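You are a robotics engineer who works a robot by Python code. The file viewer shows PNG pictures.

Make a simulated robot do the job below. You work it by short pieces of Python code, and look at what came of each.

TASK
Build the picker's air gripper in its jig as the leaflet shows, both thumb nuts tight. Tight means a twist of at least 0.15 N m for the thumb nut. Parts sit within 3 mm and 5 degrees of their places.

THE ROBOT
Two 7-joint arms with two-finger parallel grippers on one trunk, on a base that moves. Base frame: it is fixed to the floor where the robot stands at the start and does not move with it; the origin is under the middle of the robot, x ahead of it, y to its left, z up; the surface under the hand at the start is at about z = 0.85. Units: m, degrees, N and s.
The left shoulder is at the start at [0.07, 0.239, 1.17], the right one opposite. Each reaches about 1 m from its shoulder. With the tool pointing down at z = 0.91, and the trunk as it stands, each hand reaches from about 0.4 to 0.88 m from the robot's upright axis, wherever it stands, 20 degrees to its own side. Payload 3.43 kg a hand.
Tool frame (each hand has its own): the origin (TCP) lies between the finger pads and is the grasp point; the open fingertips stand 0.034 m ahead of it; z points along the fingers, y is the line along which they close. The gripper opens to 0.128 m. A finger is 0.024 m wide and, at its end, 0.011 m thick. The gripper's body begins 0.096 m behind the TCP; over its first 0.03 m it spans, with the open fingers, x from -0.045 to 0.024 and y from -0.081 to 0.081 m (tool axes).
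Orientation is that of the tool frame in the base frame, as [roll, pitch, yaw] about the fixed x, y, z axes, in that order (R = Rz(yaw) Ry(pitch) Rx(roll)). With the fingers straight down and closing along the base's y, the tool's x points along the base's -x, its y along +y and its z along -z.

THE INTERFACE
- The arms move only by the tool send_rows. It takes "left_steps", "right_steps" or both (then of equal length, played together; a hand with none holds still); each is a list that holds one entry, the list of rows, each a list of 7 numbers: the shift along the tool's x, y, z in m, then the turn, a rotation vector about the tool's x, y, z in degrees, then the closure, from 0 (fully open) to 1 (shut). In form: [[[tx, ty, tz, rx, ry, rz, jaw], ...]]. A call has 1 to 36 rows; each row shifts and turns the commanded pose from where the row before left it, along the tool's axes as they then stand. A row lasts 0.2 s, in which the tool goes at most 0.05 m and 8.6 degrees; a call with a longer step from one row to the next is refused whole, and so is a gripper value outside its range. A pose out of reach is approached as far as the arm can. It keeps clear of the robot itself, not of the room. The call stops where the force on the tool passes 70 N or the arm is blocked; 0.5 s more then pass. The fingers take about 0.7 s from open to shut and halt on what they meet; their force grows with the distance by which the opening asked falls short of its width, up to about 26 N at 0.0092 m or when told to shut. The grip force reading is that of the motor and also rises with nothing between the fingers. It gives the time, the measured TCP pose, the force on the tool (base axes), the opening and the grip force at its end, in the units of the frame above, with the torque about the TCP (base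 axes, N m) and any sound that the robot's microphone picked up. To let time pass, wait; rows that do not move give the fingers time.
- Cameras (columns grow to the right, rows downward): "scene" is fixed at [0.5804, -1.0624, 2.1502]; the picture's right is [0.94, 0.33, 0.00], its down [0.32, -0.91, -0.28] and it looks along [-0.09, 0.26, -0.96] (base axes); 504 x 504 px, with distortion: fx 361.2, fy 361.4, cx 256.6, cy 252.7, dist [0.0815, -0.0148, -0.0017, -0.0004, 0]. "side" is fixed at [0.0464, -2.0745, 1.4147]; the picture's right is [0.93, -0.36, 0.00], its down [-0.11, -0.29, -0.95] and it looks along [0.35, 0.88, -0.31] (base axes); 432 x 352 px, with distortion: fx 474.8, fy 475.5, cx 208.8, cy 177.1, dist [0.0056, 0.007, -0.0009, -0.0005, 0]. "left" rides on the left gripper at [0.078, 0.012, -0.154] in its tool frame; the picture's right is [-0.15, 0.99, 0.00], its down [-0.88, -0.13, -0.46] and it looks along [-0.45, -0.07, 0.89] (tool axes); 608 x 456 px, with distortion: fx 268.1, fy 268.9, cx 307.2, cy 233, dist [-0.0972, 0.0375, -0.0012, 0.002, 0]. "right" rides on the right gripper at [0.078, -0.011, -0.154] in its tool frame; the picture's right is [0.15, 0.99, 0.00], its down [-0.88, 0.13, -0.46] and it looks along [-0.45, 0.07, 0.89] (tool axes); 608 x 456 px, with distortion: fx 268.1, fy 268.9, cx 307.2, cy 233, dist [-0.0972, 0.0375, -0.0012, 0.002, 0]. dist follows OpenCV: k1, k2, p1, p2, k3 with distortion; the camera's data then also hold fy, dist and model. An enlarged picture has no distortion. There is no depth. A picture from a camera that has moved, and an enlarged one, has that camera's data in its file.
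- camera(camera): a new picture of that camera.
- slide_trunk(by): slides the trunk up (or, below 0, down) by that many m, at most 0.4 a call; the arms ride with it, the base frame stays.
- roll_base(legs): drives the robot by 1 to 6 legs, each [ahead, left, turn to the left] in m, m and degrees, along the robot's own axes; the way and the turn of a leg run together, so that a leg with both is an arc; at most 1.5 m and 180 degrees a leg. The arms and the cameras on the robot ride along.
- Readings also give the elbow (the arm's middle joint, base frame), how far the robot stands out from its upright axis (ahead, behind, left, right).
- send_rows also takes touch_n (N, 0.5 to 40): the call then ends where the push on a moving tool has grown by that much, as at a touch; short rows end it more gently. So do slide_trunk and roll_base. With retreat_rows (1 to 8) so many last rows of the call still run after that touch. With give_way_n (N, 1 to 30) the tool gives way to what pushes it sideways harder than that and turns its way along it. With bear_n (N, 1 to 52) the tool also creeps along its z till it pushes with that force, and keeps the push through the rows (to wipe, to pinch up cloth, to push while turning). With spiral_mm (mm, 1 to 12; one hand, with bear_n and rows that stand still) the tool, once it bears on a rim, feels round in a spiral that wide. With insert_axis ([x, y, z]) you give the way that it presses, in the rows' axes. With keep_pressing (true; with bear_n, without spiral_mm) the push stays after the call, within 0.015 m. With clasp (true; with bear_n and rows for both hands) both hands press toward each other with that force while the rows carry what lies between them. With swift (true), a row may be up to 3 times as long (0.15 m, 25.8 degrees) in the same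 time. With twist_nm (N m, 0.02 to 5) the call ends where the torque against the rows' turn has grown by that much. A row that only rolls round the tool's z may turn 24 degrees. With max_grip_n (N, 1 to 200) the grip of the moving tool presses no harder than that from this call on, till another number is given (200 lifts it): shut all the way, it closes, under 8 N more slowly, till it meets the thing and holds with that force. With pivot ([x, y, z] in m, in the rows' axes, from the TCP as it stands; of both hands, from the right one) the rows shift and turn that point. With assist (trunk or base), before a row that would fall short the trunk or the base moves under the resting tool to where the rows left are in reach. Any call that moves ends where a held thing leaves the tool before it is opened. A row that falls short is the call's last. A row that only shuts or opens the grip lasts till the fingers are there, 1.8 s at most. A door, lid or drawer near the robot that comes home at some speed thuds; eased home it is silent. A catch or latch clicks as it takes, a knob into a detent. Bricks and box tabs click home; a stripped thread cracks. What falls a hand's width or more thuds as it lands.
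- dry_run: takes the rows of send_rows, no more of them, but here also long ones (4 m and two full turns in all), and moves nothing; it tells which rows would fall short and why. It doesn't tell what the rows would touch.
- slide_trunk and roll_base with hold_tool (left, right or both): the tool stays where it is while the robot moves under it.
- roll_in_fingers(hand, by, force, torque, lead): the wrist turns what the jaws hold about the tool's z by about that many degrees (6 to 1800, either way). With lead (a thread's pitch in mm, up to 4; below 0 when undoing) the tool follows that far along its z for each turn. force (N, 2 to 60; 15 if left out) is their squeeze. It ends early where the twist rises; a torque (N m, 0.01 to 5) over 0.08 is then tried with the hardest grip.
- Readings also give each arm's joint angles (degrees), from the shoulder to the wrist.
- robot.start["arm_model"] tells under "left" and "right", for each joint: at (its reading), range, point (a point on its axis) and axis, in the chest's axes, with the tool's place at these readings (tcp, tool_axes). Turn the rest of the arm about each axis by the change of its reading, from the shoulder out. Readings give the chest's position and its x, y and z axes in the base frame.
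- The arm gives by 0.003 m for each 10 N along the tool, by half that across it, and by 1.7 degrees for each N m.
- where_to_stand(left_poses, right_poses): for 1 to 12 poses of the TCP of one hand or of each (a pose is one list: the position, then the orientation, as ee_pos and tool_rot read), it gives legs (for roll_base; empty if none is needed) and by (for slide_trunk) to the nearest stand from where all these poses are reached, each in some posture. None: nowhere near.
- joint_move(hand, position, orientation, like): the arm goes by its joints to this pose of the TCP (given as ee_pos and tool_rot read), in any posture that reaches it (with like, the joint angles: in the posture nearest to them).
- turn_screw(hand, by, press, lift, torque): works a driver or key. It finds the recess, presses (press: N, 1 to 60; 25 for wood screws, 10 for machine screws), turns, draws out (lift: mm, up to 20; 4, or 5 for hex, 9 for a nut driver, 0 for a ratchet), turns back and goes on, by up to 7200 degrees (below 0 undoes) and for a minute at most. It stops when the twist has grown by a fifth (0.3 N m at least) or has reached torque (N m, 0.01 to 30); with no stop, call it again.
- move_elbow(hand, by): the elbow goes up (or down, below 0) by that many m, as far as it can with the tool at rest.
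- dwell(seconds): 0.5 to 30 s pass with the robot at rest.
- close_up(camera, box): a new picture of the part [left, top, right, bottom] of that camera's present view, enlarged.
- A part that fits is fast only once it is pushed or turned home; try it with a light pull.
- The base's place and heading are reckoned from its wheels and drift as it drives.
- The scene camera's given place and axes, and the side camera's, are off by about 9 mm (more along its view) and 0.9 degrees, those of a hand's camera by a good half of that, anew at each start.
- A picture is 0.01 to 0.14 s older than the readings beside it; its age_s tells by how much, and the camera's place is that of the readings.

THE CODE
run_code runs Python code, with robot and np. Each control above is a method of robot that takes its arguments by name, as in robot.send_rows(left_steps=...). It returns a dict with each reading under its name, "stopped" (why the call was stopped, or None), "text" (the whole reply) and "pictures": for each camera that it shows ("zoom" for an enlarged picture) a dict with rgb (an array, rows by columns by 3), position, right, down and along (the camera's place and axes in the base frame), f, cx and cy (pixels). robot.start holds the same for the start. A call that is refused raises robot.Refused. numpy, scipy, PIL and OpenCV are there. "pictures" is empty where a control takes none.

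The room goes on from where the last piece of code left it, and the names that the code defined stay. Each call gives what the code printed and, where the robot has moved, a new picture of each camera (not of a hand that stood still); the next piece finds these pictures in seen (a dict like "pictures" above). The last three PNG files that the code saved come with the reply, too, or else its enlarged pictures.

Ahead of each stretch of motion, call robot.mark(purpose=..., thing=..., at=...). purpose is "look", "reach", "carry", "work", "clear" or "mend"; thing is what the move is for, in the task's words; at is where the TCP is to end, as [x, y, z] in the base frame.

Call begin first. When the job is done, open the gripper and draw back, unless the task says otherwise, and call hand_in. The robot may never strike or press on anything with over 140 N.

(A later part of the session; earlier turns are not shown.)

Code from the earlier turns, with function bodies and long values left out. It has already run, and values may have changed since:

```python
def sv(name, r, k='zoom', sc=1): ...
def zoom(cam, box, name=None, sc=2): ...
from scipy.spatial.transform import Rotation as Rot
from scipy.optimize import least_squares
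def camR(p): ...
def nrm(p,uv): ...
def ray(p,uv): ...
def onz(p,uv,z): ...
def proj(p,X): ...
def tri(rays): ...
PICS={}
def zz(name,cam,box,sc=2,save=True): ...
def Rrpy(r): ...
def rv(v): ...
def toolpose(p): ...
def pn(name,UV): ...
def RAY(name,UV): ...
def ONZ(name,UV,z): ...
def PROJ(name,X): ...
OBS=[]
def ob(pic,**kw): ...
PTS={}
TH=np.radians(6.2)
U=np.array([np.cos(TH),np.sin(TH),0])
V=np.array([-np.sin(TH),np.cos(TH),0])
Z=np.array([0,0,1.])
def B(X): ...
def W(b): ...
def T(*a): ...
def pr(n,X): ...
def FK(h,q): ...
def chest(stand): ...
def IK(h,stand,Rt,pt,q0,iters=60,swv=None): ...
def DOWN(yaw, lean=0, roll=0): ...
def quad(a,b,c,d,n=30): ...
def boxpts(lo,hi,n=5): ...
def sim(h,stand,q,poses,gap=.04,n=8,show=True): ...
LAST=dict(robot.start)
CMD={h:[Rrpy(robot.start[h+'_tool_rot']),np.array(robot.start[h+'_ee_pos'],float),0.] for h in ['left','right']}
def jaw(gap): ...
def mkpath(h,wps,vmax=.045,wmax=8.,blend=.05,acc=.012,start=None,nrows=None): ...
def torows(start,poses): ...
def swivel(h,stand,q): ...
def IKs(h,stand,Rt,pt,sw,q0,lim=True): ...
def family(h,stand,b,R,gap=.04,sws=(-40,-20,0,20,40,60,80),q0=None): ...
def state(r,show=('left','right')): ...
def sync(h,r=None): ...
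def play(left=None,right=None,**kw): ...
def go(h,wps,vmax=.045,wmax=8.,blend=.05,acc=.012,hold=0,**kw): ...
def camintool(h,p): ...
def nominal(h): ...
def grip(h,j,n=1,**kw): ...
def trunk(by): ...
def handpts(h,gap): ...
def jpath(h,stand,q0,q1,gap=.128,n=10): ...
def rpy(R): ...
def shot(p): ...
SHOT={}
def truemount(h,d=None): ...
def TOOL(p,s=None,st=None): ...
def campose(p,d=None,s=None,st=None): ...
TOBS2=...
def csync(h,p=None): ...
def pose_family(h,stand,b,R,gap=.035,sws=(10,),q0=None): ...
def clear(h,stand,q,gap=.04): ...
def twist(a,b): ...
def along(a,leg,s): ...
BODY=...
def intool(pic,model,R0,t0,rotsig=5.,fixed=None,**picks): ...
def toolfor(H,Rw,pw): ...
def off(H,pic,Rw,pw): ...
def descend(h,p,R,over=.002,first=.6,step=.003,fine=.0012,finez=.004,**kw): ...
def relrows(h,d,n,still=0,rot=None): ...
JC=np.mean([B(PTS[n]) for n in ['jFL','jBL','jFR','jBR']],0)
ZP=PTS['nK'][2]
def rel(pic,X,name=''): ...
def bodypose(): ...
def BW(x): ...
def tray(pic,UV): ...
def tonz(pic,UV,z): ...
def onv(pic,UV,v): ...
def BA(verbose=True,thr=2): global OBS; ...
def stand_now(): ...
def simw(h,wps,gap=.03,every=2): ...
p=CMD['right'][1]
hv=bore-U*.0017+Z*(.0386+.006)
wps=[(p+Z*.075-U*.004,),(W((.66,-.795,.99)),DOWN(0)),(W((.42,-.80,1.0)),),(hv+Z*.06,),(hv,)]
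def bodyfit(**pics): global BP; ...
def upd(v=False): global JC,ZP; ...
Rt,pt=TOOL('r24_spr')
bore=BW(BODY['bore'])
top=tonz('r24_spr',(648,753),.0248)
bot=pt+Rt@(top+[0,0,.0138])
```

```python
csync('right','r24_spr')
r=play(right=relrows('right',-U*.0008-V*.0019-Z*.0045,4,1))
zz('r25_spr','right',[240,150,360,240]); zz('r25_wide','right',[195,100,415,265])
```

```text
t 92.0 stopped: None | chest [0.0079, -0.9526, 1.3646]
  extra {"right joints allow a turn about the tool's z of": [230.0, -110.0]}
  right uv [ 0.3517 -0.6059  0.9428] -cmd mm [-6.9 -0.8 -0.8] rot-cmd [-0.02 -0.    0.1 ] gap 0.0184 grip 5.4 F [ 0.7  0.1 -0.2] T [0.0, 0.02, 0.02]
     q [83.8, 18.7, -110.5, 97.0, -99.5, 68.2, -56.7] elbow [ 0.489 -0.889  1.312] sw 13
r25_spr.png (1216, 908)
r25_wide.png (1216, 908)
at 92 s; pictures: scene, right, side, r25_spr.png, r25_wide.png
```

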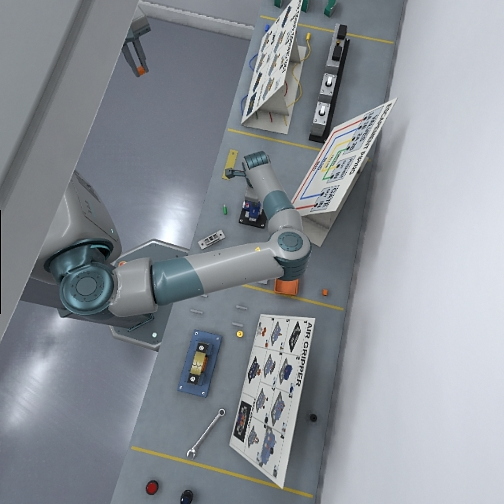

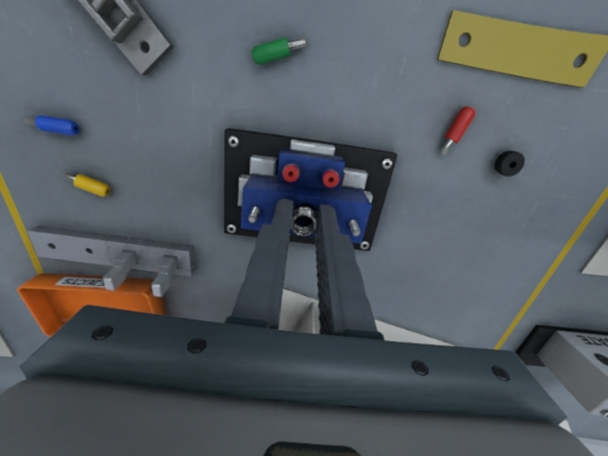

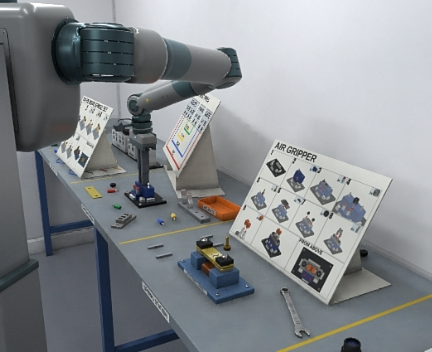

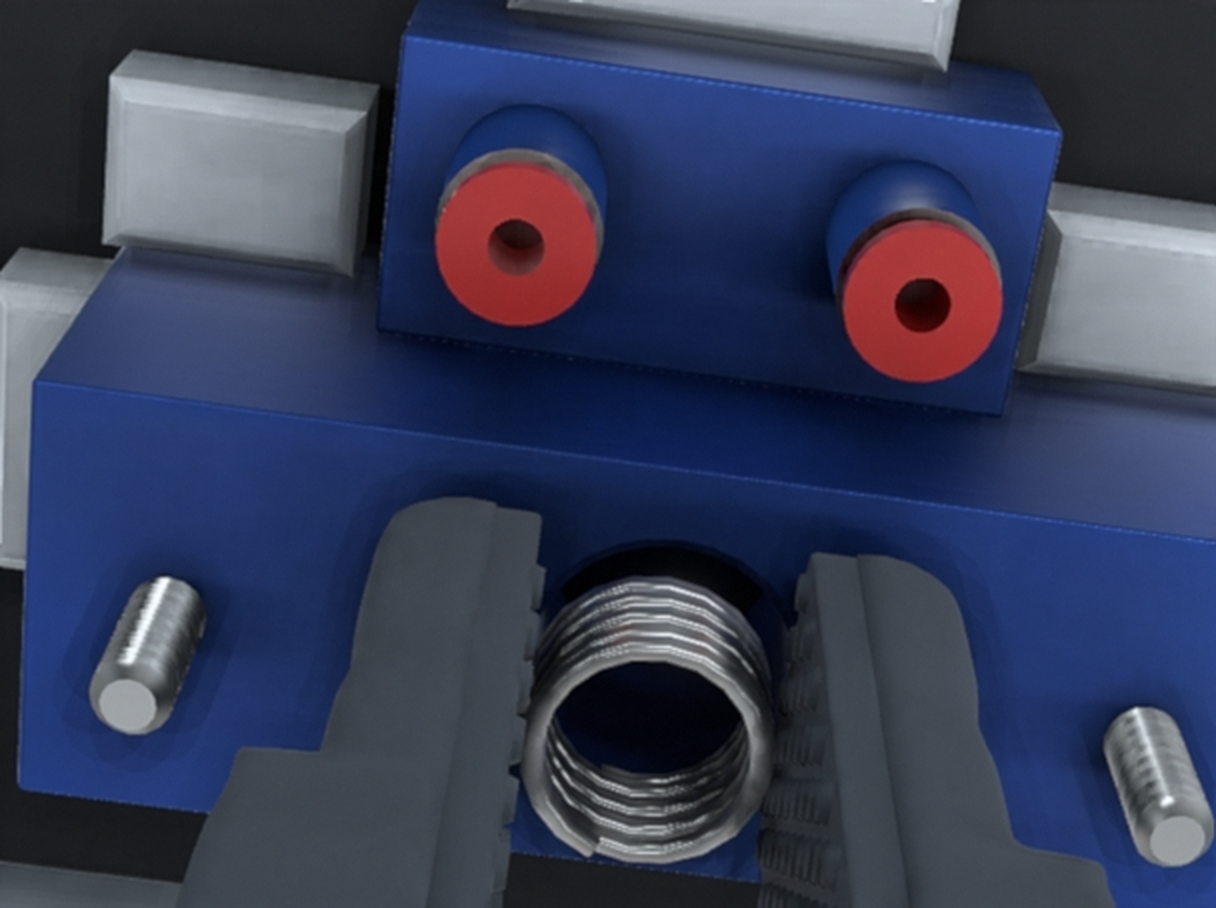

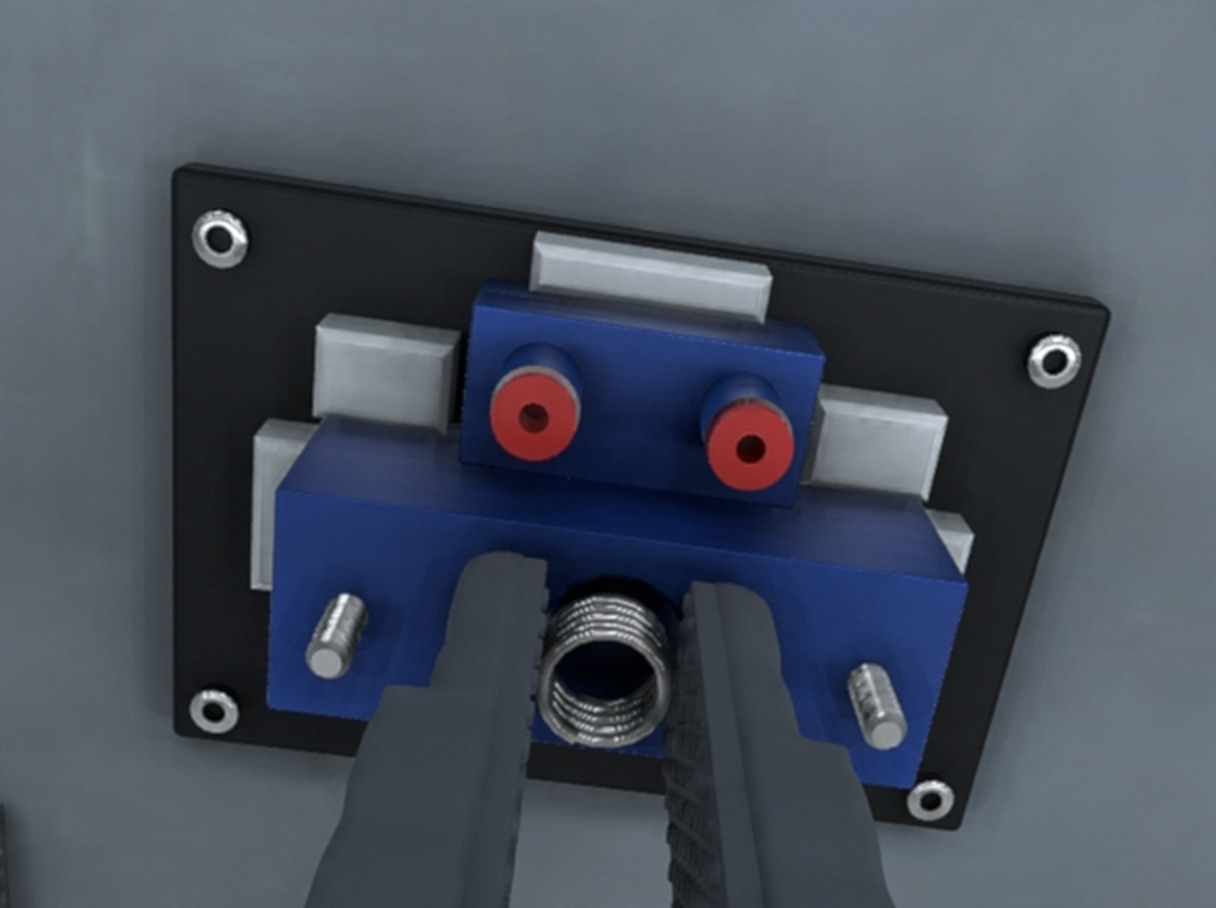

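```python
def known(k): return PTS[k] if k in PTS and k not in BODY else BW(BODY[k])
def resect(**pics):
    p0=PICS[next(iter(pics))]; ob_=[(pc,known(k),pn(pc,uv)[:2]) for pc,d in pics.items() for k,uv in d.items()]
    def f(x):
        R,t=campose(p0,None,x); out=[]
        for pc,X,n in ob_:
            c=(X-t)@R; out+=list((c[:2]/c[2]-n)*PICS[pc]['f']*PICS[pc]['sc']/1.5)
        return np.r_[out,x[:3]/.0015,x[3:]/np.radians(.15)]
    s=least_squares(f,np.zeros(6),x_scale=.001,loss='soft_l1',f_scale=2); SHOT[shot(p0)]=s.x
    print('resect',(B(s.x[:3])*1000).round(1),np.degrees(s.x[3:]).round(2),'rms %.2f'%np.sqrt(np.mean(s.fun[:-6]**2)),'max %.1f'%np.abs(s.fun[:-6]).max())
resect(r25_spr=dict(stR=(127,705),stL=(1177,840),F_R=(516,247),F_L=(922,305),bTFR=(35,380),bTBR=(18,788),bPL=(1063,131),bPR=(402,35)),r25_wide=dict(jFR=(220,238),jFL=(1055,361),jBR=(213,711),jBL=(930,801),bTFL=(967,582),bTBL=(913,788)))
Rt,pt=TOOL('r25_spr'); bot=pt+Rt@(top+[0,0,.0138]); e=B(bot-bore); print('bottom-bore',e*1000)
if np.hypot(*e[:2])<.0009:
    csync('right','r25_spr'); R,p,j=CMD['right']; d=-W([e[0],e[1],0])*.7; dz=e[2]+.0035
    r=play(right=[[R,p+d*min(1,f*2)-Z*dz*f,j] for f in (.2,.4,.6,.8,1,1)],touch_n=2.5)
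    zz('r26_spr','right',[240,150,360,240]); zz('d26b','side',[133,176,153,192],2.5)
```

```text
resect [ 0.7 -0.3 -0.3] [-0.   -0.02 -0.  ] rms 0.84 max 2.1
bottom-bore [-0.1743 -0.8056  0.6138]
t 93.3 stopped: None | chest [0.0079, -0.9526, 1.3646]
  extra {"right joints allow a turn about the tool's z of": [250.0, -110.0]}
  right uv [ 0.3519 -0.6043  0.9403] -cmd mm [-6.6  1.1  2.4] rot-cmd [0.04 0.06 0.16] gap 0.0184 grip 5.4 F [-0.3  0.1  0.8] T [-0.02, -0.01, 0.01]
     q [83.5, 18.5, -110.6, 96.6, -99.7, 68.1, -56.8] elbow [ 0.49  -0.889  1.31 ] sw 13
r26_spr.png (1216, 908)
d26b.png (1080, 872)
at 93 s; pictures: scene, right, side, r26_spr.png, d26b.png
```

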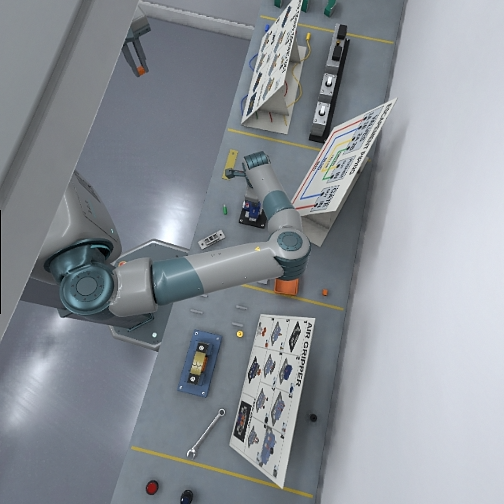

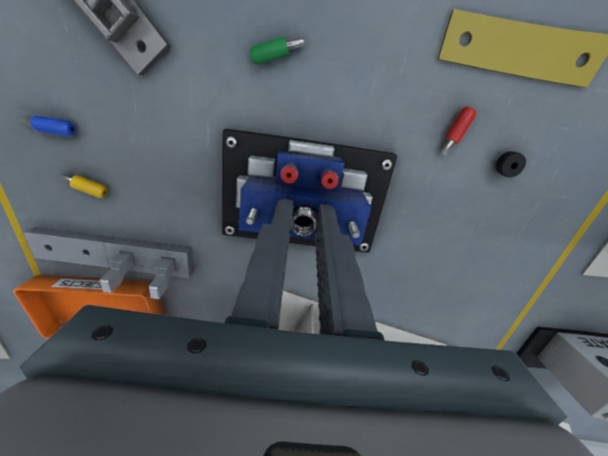

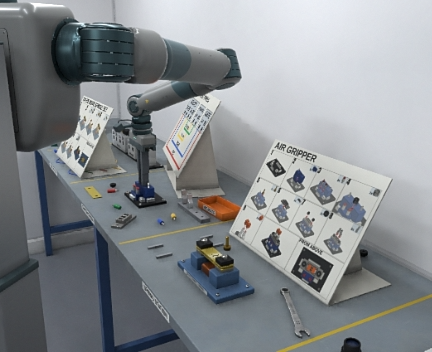

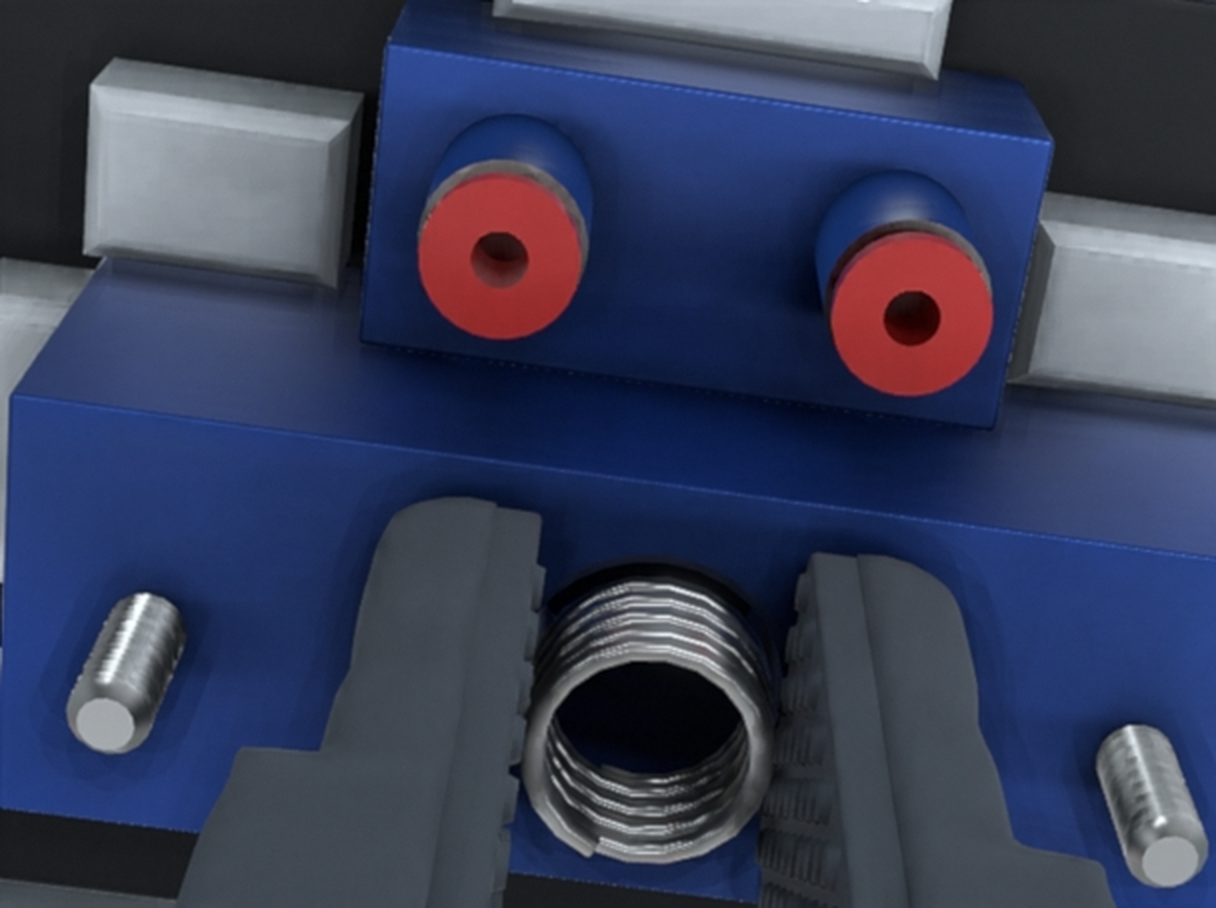

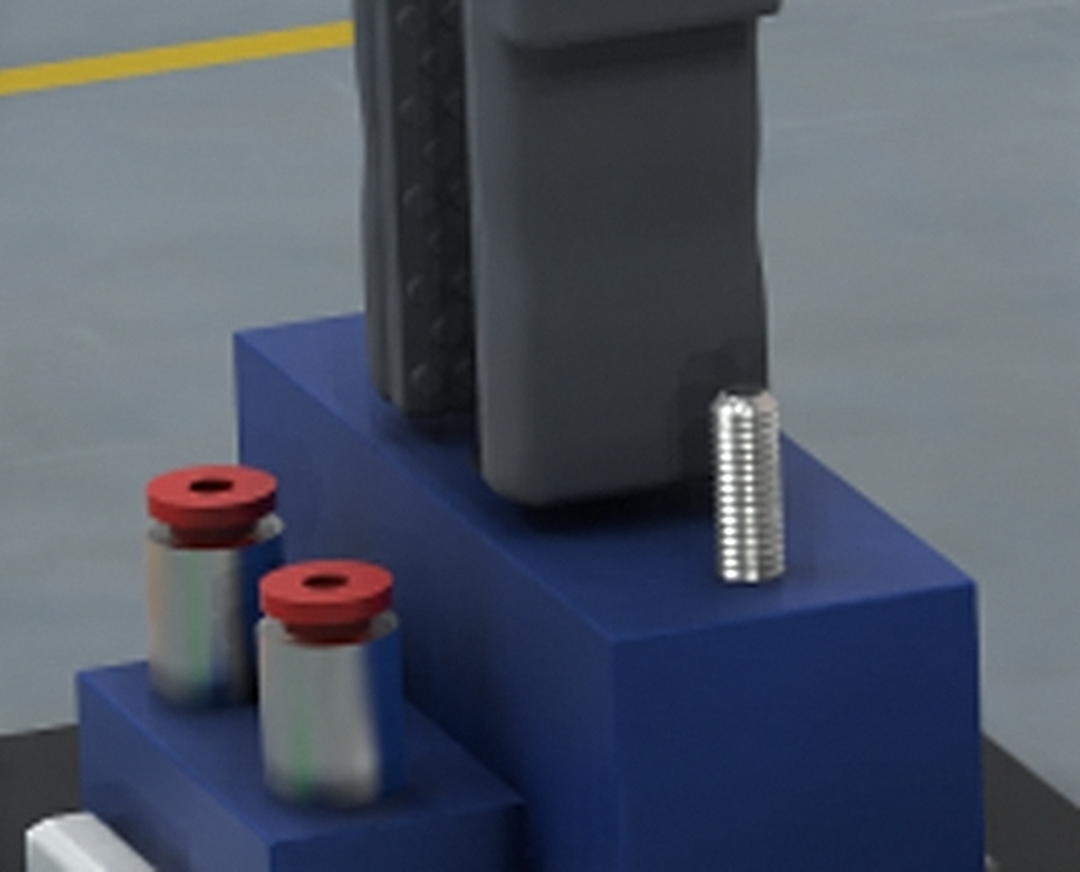

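```python
resect(r26_spr=dict(stR=(105,724),stL=(1170,860),F_R=(500,259),F_L=(912,318),bTFR=(12,394),bPL=(1054,141),bPR=(387,44),nM=(115,58),nA=(83,252),nF=(937,79)))
Rt,pt=TOOL('r26_spr'); bot=pt+Rt@(top+[0,0,.0138]); e=B(bot-bore); print('bottom-bore',e*1000)
csync('right','r26_spr'); R,p,j=CMD['right']
dz=max(0,e[2]+.0038); d=-W([e[0],e[1],0])*.5
if dz>.0008: r=play(right=[[R,p+d*f-Z*dz*f,j] for f in (.5,1,1)],touch_n=2.5)
R,p,j=CMD['right']
robot.mark(purpose='clear',thing='spring',at=[float(x) for x in p+Z*.05])
r=play(right=[[R,p,jaw(.024)],[R,p,jaw(.024)]])
zz('r27_spr','right',[240,150,360,240])
```

```text
resect [ 1.5 -0.9 -1.1] [-0.08 -0.13  0.05] rms 0.72 max 1.7
bottom-bore [-0.4256  0.1504 -2.2898]
t 94.4 stopped: None | chest [0.0077, -0.9527, 1.3646]
  extra {"right joints allow a turn about the tool's z of": [250.0, -110.0]}
  right uv [ 0.3521 -0.6038  0.9379] -cmd mm [-6.3  1.3  0.3] rot-cmd [-0.01  0.06  0.08] gap 0.0184 grip 6.0 F [ 0.1  0.6 -0.2] T [0.0, -0.02, -0.03]
     q [83.3, 18.4, -110.6, 96.3, -99.7, 68.0, -57.0] elbow [ 0.492 -0.887  1.306] sw 13
t 95.1 stopped: None | chest [0.0078, -0.9526, 1.3646]
  extra {"right joints allow a turn about the tool's z of": [250.0, -110.0]}
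  right uv [ 0.3528 -0.603   0.9377] -cmd mm [-5.5  2.   0.1] rot-cmd [-0.11  0.06  0.08] gap 0.0243 grip 0.1 F [-0.1 -0.2  0.5] T [0.01, -0.04, 0.02]
     q [83.3, 18.3, -110.6, 96.1, -99.6, 68.1, -57.1] elbow [ 0.488 -0.886  1.305] sw 13
r27_spr.png (1216, 908)
at 95 s; pictures: scene, right, side, r27_spr.png
```

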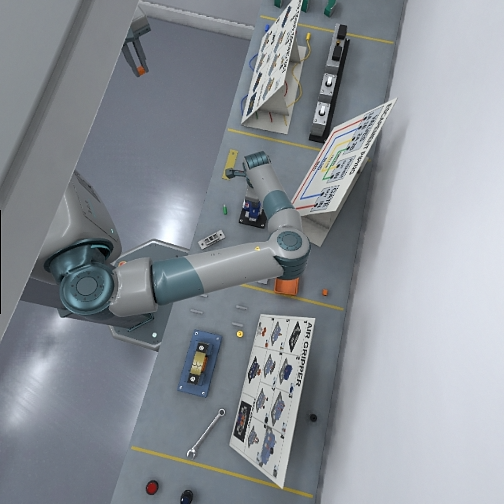

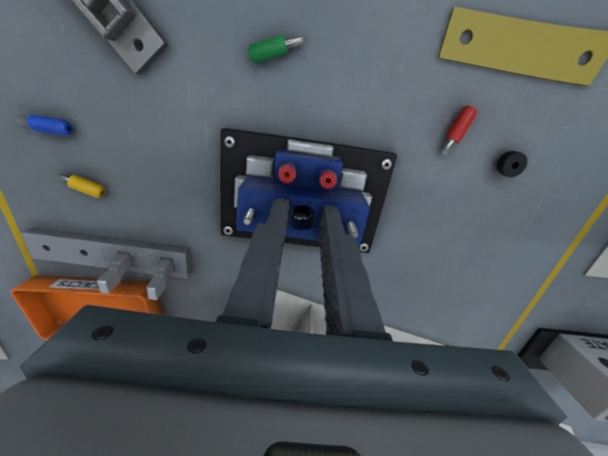

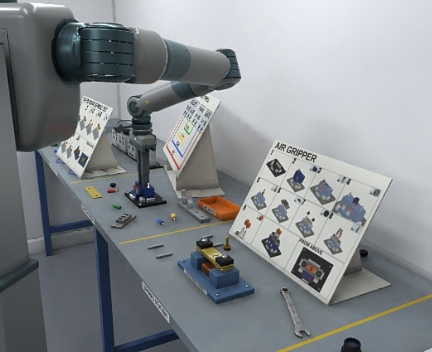

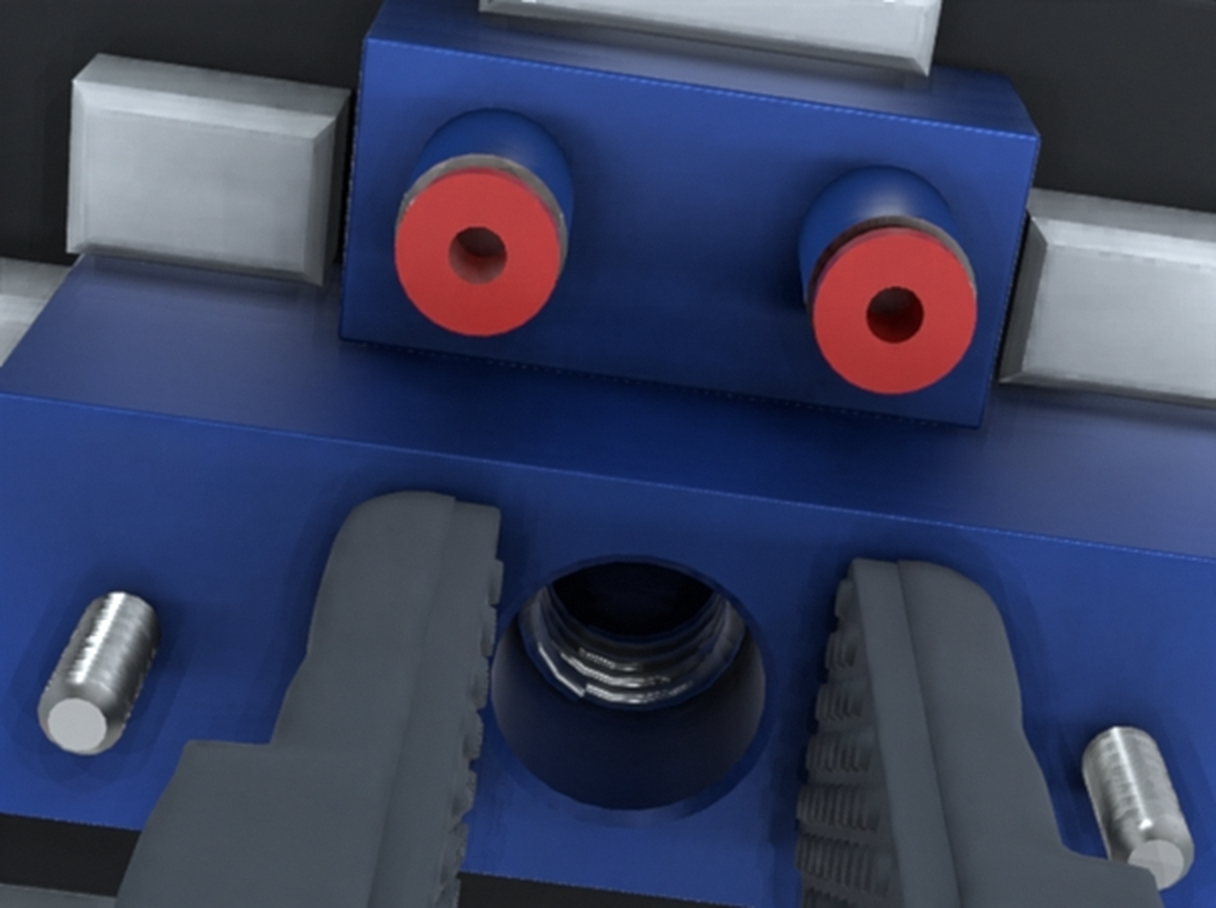

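```python
resect(r27_spr=dict(stR=(77,724),F_R=(478,255),F_L=(895,314),bPL=(1040,136),bPR=(366,37),nM=(98,54),nA=(66,250),nF=(929,75)))
print('spring top depth',[ (d,(B(ONZ('r27_spr',(620,709),bore[2]-d/1000)-bore)*1000).round(1)) for d in (14,16,18,20)])
print('piston',B(PTS['pist']))
csync('right','r27_spr'); R,p,_=CMD['right']
hv=PTS['pist'].copy(); hv[2]=PTS['pist'][2]+.034+.008
wps=[(p+Z*.06,None,jaw(.024)),(W((.385,-.85,1.0)),DOWN(0),jaw(.022)),(hv+Z*.06,),(hv,)]
simw('right',wps)
robot.mark(purpose='reach',thing='piston',at=[float(x) for x in hv-Z*.019])
r=go('right',wps,acc=.007,blend=.05,hold=2)
zz('r28_pist','right',[240,150,360,240]); zz('r28_wide','right',[100,0,608,330]); zz('d28','side',[207,220,249,254],2.5); pr('tool',TOOL('r28_pist')[1]); pr('want',hv)
```

```text
resect [-0.   1.2 -0. ] [-0.31 -0.11 -0.13] rms 0.93 max 2.2
spring top depth [(14, array([  7.8,  -0. , -14. ])), (16, array([  8.7,   0. , -16. ])), (18, array([  9.6,   0.1, -18. ])), (20, array([ 10.5,   0.2, -20. ]))]
piston [ 0.4162 -1.074   0.8859]
model offset [-2.8  1.6  4.6]
17 rows; worst ('hand-AG', 0.056, array([ 0.416, -1.074,  0.928])) err 0.000 end [  87.   86. -131.  135. -124.   61.  -80.] [ 0.44 -1.36  1.34] {'hand-AG': 0.056, 'wrist-AG': 0.159, 'fore-AG': 0.167}
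t 100.4 stopped: None | chest [0.0071, -0.9553, 1.3681]
  extra {"right joints allow a turn about the tool's z of": [250.0, -90.0]}
  right uv [ 0.4128 -1.0766  0.9267] -cmd mm [-3.3 -2.5 -1.2] rot-cmd [0.4 0.  0.5] gap 0.0246 grip 0.0 F [ 0.4 -0.6  1. ] T [-0.02, 0.01, -0.04]
     q [80.2, 86.5, -123.8, 135.3, -124.7, 61.0, -80.3] elbow [ 0.438 -1.366  1.342] sw 29
r28_pist.png (1216, 908)
r28_wide.png (1216, 908)
d28.png (1080, 872)
tool [ 0.5325 -1.0267  0.926 ] uv [ 0.4185 -1.0782  0.926 ]
want [ 0.5297 -1.0228  0.9279] uv [ 0.4162 -1.074   0.9279]
at 100 s; pictures: scene, right, side, r28_pist.png, r28_wide.png, d28.png
```

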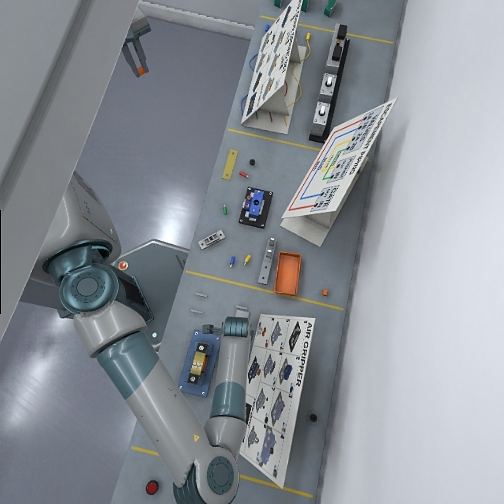

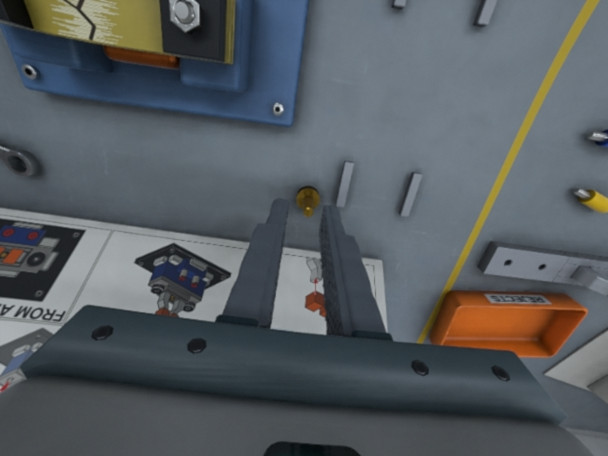

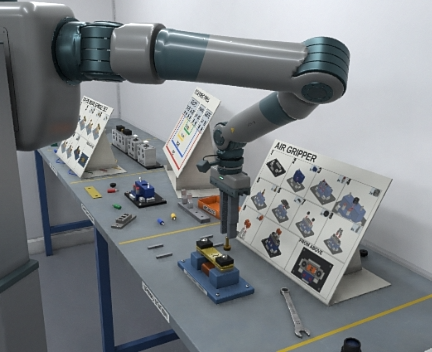

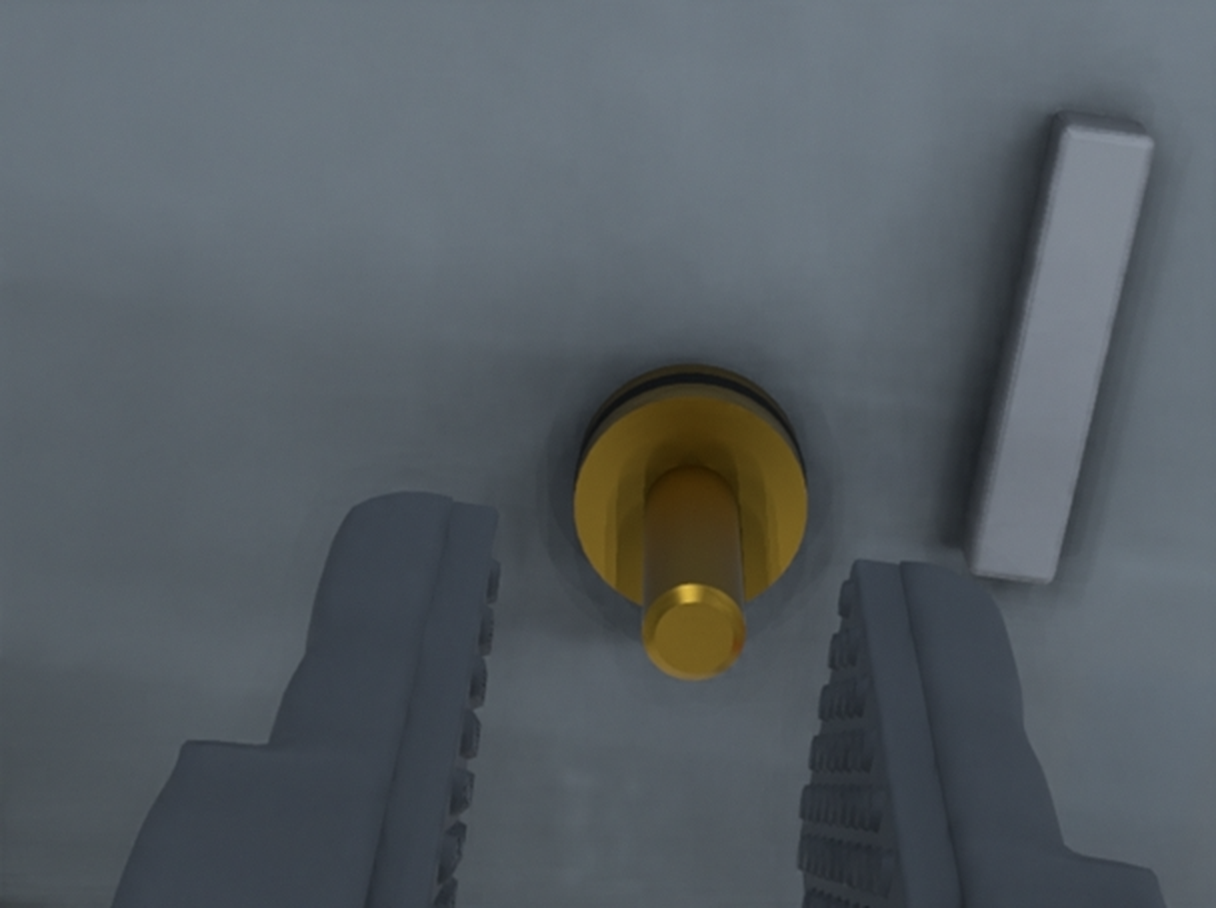

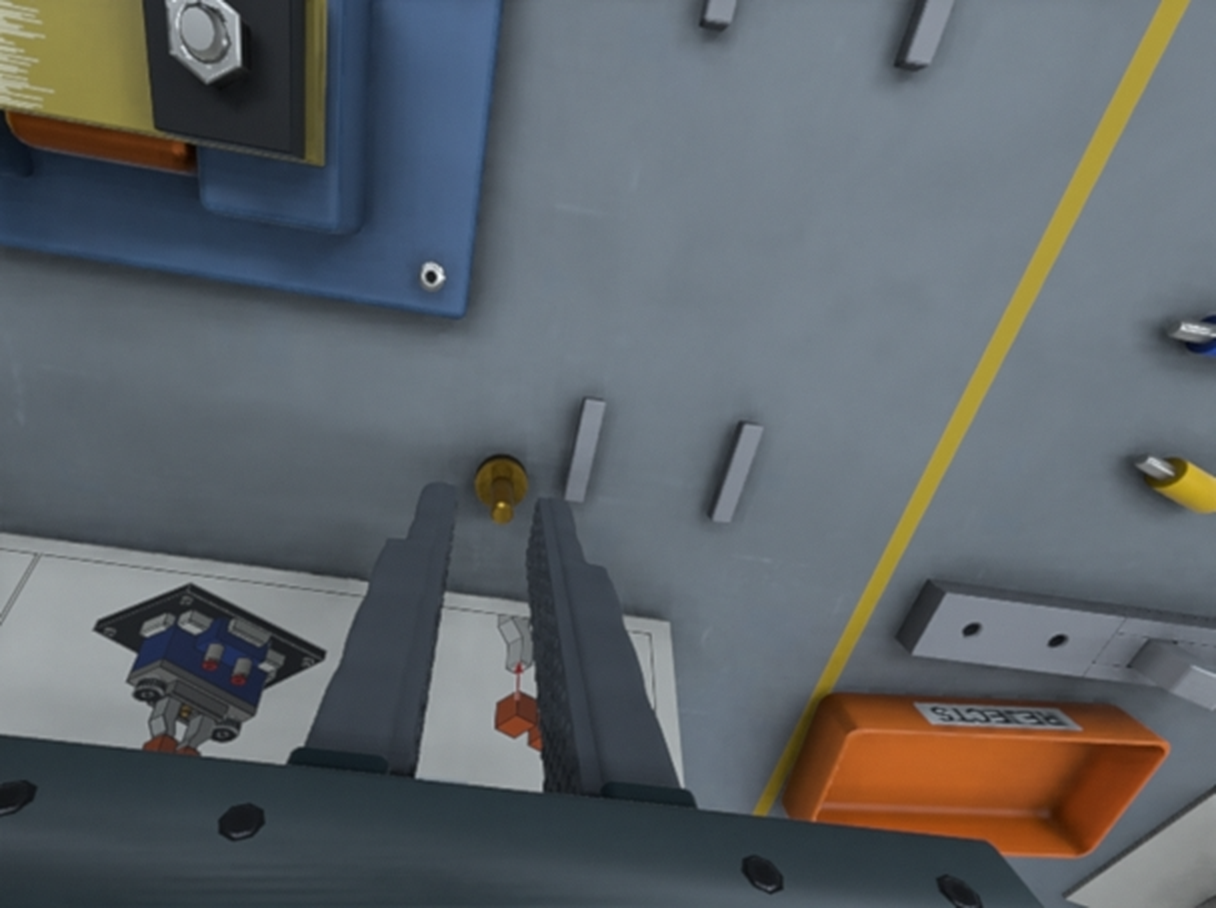

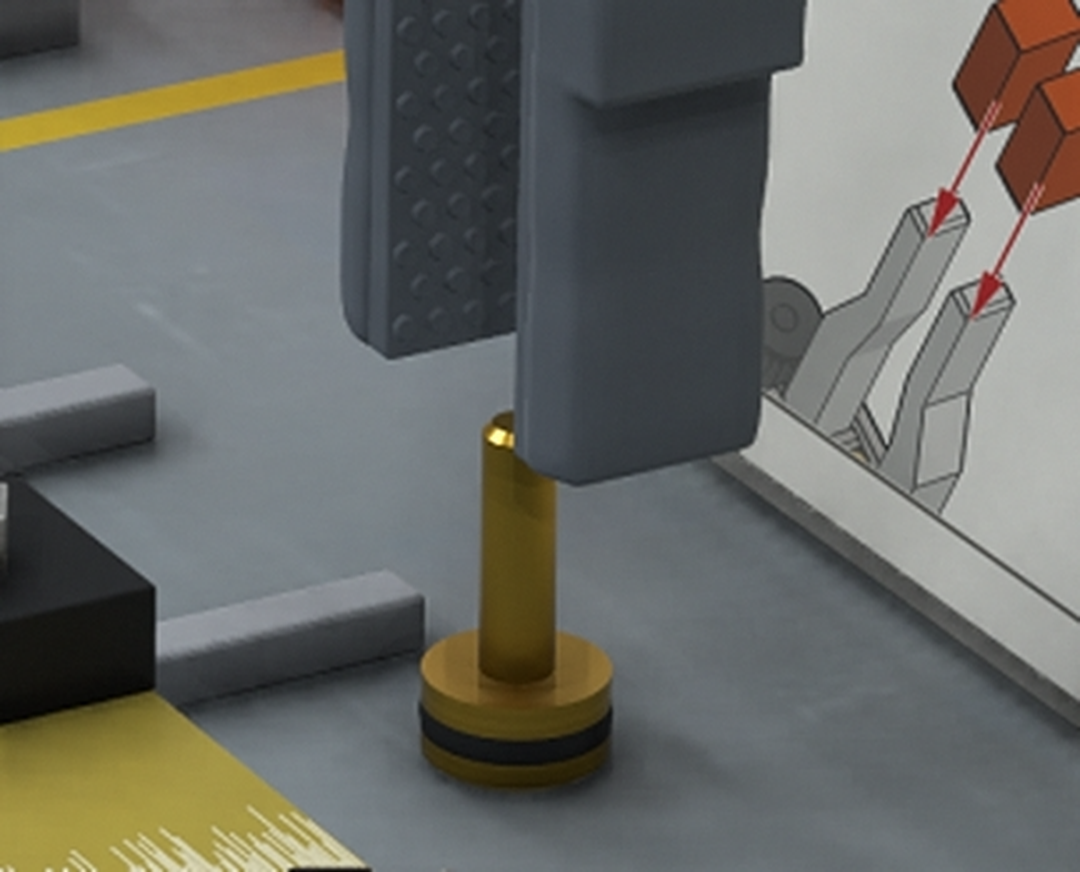

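```python
ob('r28_pist',pist=(693,639),pistH=(691,502)); ob('d28',pist=(519,421),pistH=(517,671),agBL=(0,0)); OBS.pop()
ob('r28_wide',sp_BL=(431,276),agBL=(669,621),rk1=(945,592),rk2=(910,655))
TOBS2+=[('d28','r28_pist',(.0118,.0123+.0005,.034),(389,359))]
upd(True); rel('r28_pist',PTS['pist']); rel('r28_pist',PTS['pistH']); print(B(PTS['pist']),B(PTS['pistH']))
print('head dia',np.linalg.norm(ONZ('r28_pist',(574,495),PTS['pistH'][2])-ONZ('r28_pist',(808,509),PTS['pistH'][2])),'rod',np.linalg.norm(ONZ('r28_pist',(641,630),.885)-ONZ('r28_pist',(747,636),.885)))
csync('right','r28_pist'); R,p,j=CMD['right']
g=PTS['pist']+Z*(.034-.012)
r=go('right',[(np.r_[g[:2],p[2]-.008],None,jaw(.02)),(g,None,jaw(.017))],vmax=.007,acc=.003,blend=.006,hold=1)
zz('r29_pist','right',[240,165,360,255]); zz('d29','side',[207,220,249,254],2.5)
```

```text
scene [ 7.4  7.  10.7] [-0.99  0.58 -0.61] sd [2.4 2.1 1.7] [0.08 0.09 0.07]
side [11.2 -0.  -0.7] [0.69 0.3  0.14] sd [2.6 1.3 2.6] [0.04 0.07 0.09]
left [ 7.5  2.1 -5.8] [-0.02 -0.32 -0.01] sd [0.5 0.6 0.5] [0.15 0.13 0.08]
right [ 2.2 -4.9  1.5] [-0.4   0.02 -0.14] sd [0.3 0.4 0.4] [0.09 0.07 0.05]
fing [0.0118 0.0009 0.0339] rms 0.5 it 3 stands {1: array([ 5.32,  1.13, -0.19])}
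  big d16 jFL [-0.6  2.5]
  big l3_full bTFL [-2.  -1.6]
  big l_val stL [0.9 2.3]
  big r10_wide B_bTBR [-2.1  0.6]
  big r8_jig nD [-0.6  2.2]
  big s4 qB [ 0.1 -2.2]
  big s_spring p1A [ 1.2 -1.7]
  big s_spring p1C [-2.3  1.6]
fing res [ 0.1  0.3 -0.5  0.8  0.1  0.   0.4  1.   0.5  0.8  0.5 -1.3 -0.9  0.5 -0.5  0.4  0.6 -0.1 -0.2 -0.2 -1.  -0.6  0.9 -0.2 -0.  -0.3  0.5 -0.   0.5
  0.2 -0.3 -0.4 -0.3 -0.6 -0.3 -0.2  0.2  0.7 -0.4 -0.4 -0.6  0.2  0.3 -0.3  0.4 -0.   0.4  0.5  0.3 -0.1  0.5 -0.1 -0.4 -0.2]
 minus tool, uv mm [ -1.44   3.18 -39.23] tool tilt [ 0.51 -0.17  0.19]
 minus tool, uv mm [ -1.71   3.16 -67.65] tool tilt [ 0.51 -0.17  0.19]
[ 0.4164 -1.0744  0.8864] [ 0.4162 -1.0744  0.858 ]
head dia 0.020209501568411187 rod 0.00821736070246499
t 102.0 stopped: None | chest [0.0071, -0.9551, 1.3681]
  extra {"right joints allow a turn about the tool's z of": [250.0, -90.0]}
  right uv [ 0.4103 -1.0735  0.9073] -cmd mm [-6.2  0.9 -1.1] rot-cmd [-0.11 -0.13  0.21] gap 0.0188 grip 0.1 F [0.9 0.4 1. ] T [0.0, -0.02, 0.03]
     q [77.6, 83.9, -124.7, 134.1, -128.2, 59.0, -77.0] elbow [ 0.448 -1.354  1.338] sw 31
r29_pist.png (1216, 908)
d29.png (1080, 872)
at 102 s; pictures: scene, right, side, r29_pist.png, d29.png
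```

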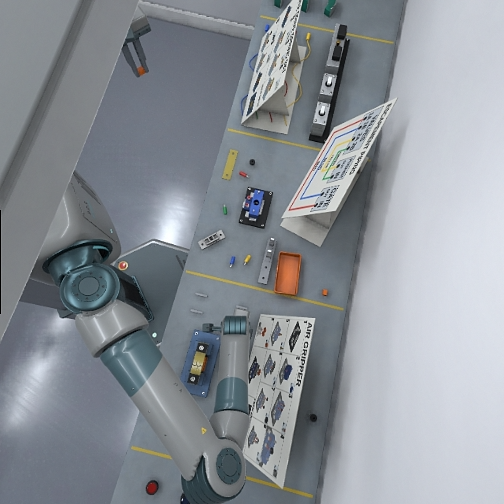

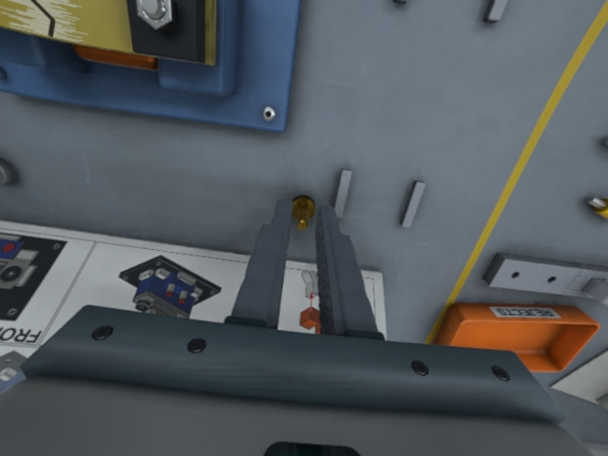

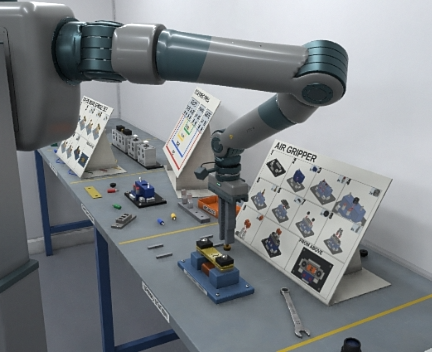

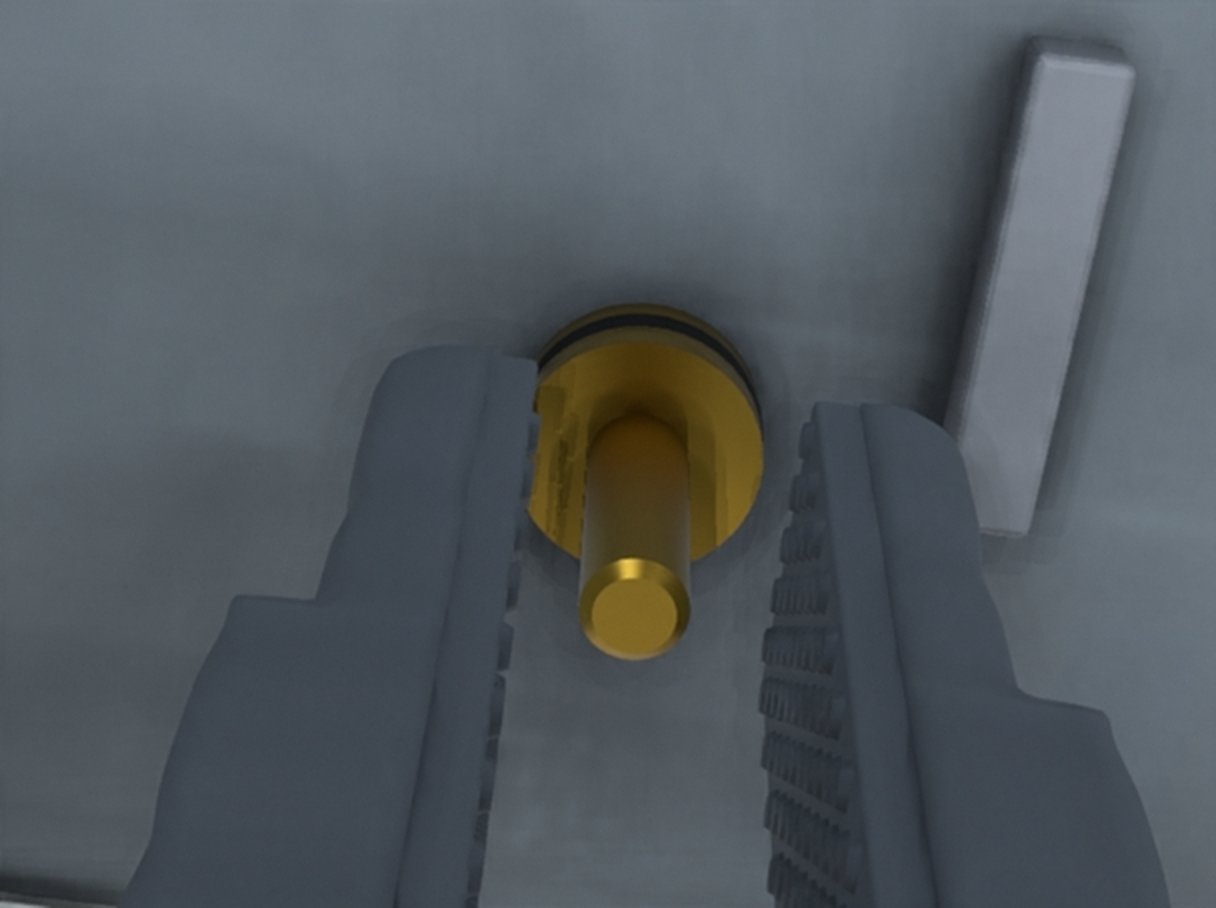

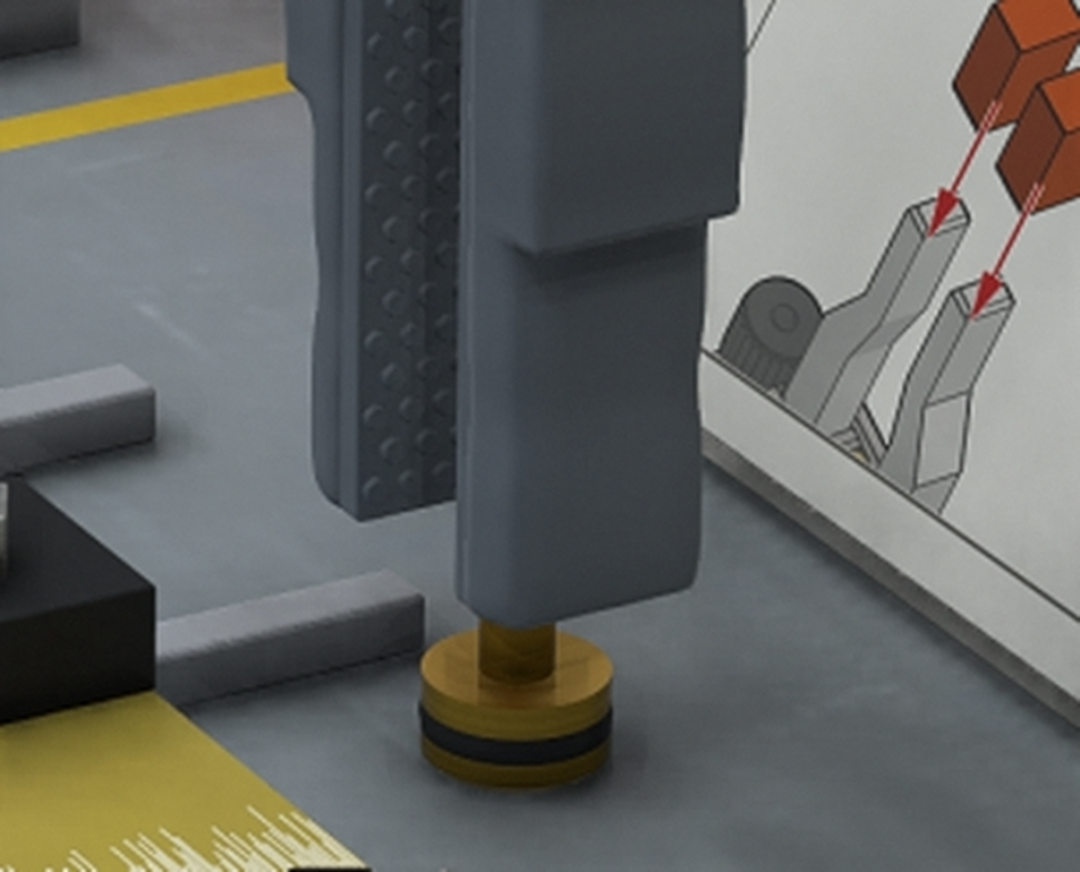

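```python
R,p,j=CMD['right']; p=p-V*.0006
play(right=[[R,p,jaw(.014)],[R,p,1.]],max_grip_n=7)
zz('r30_pist','right',[240,165,360,255],save=False)
assert .006<LAST['right_finger_gap']<.0095
bore=BW(BODY['bore']); hv=bore+Z*(.057+.007)
wps=[(p+Z*.09,),(W((.385,-.85,1.02)),DOWN(0)),(hv+Z*.055,),(hv,)]
simw('right',wps)
robot.mark(purpose='carry',thing='piston',at=[float(x) for x in hv-Z*.024])
r=go('right',wps,acc=.007,blend=.05,hold=2,max_grip_n=14)
zz('r31_pist','right',[240,150,360,240]); zz('r31_wide','right',[195,100,415,265]); zz('d31b','side',[133,174,153,190],2.5); pr('tool',TOOL('r31_pist')[1]); pr('want',hv)
```

```text
t 103.8 stopped: None | chest [0.0071, -0.9552, 1.3681]
  extra {"right joints allow a turn about the tool's z of": [250.0, -90.0]}
  right uv [ 0.4102 -1.074   0.9079] -cmd mm [-6.2  1.  -0.5] rot-cmd [-0.21 -0.13  0.31] gap 0.0072 grip 9.7 F [ 0.8 -0.4  1.3] T [-0.01, -0.03, -0.02]
     q [77.6, 83.9, -124.6, 133.8, -127.9, 59.0, -77.3] elbow [ 0.448 -1.354  1.338] sw 31
model offset [-2.4  2.6  3.1]
18 rows; worst ('hand-AG', 0.049, array([ 0.416, -1.075,  0.915])) err 0.000 end [  83.   20. -106.   97.  -99.   72.  -59.] [ 0.5  -0.89  1.31] {'hand-ESC': 0.092, 'fore-ESC': 0.149, 'wrist-ESC': 0.191}
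t 108.9 stopped: None | chest [0.0059, -0.9529, 1.3651]
  extra {"right joints allow a turn about the tool's z of": [250.0, -110.0]}
  right uv [ 0.3514 -0.6017  0.9656] -cmd mm [-9.   3.4 -1.2] rot-cmd [-0.1  0.1 -0.1] gap 0.0065 grip 21.7 F [ 0.   0.1 -0.1] T [-0.03, -0.03, 0.01]
     q [82.3, 19.5, -104.6, 97.4, -99.8, 74.0, -57.8] elbow [ 0.495 -0.895  1.301] sw 8
r31_pist.png (1216, 908)
r31_wide.png (1216, 908)
d31b.png (1080, 872)
tool [ 0.4209 -0.5597  0.9654] uv [ 0.358  -0.6019  0.9654]
want [ 0.4236 -0.5626  0.9668] uv [ 0.3604 -0.6051  0.9668]
at 109 s; pictures: scene, right, side, r31_pist.png, r31_wide.png, d31b.png
```

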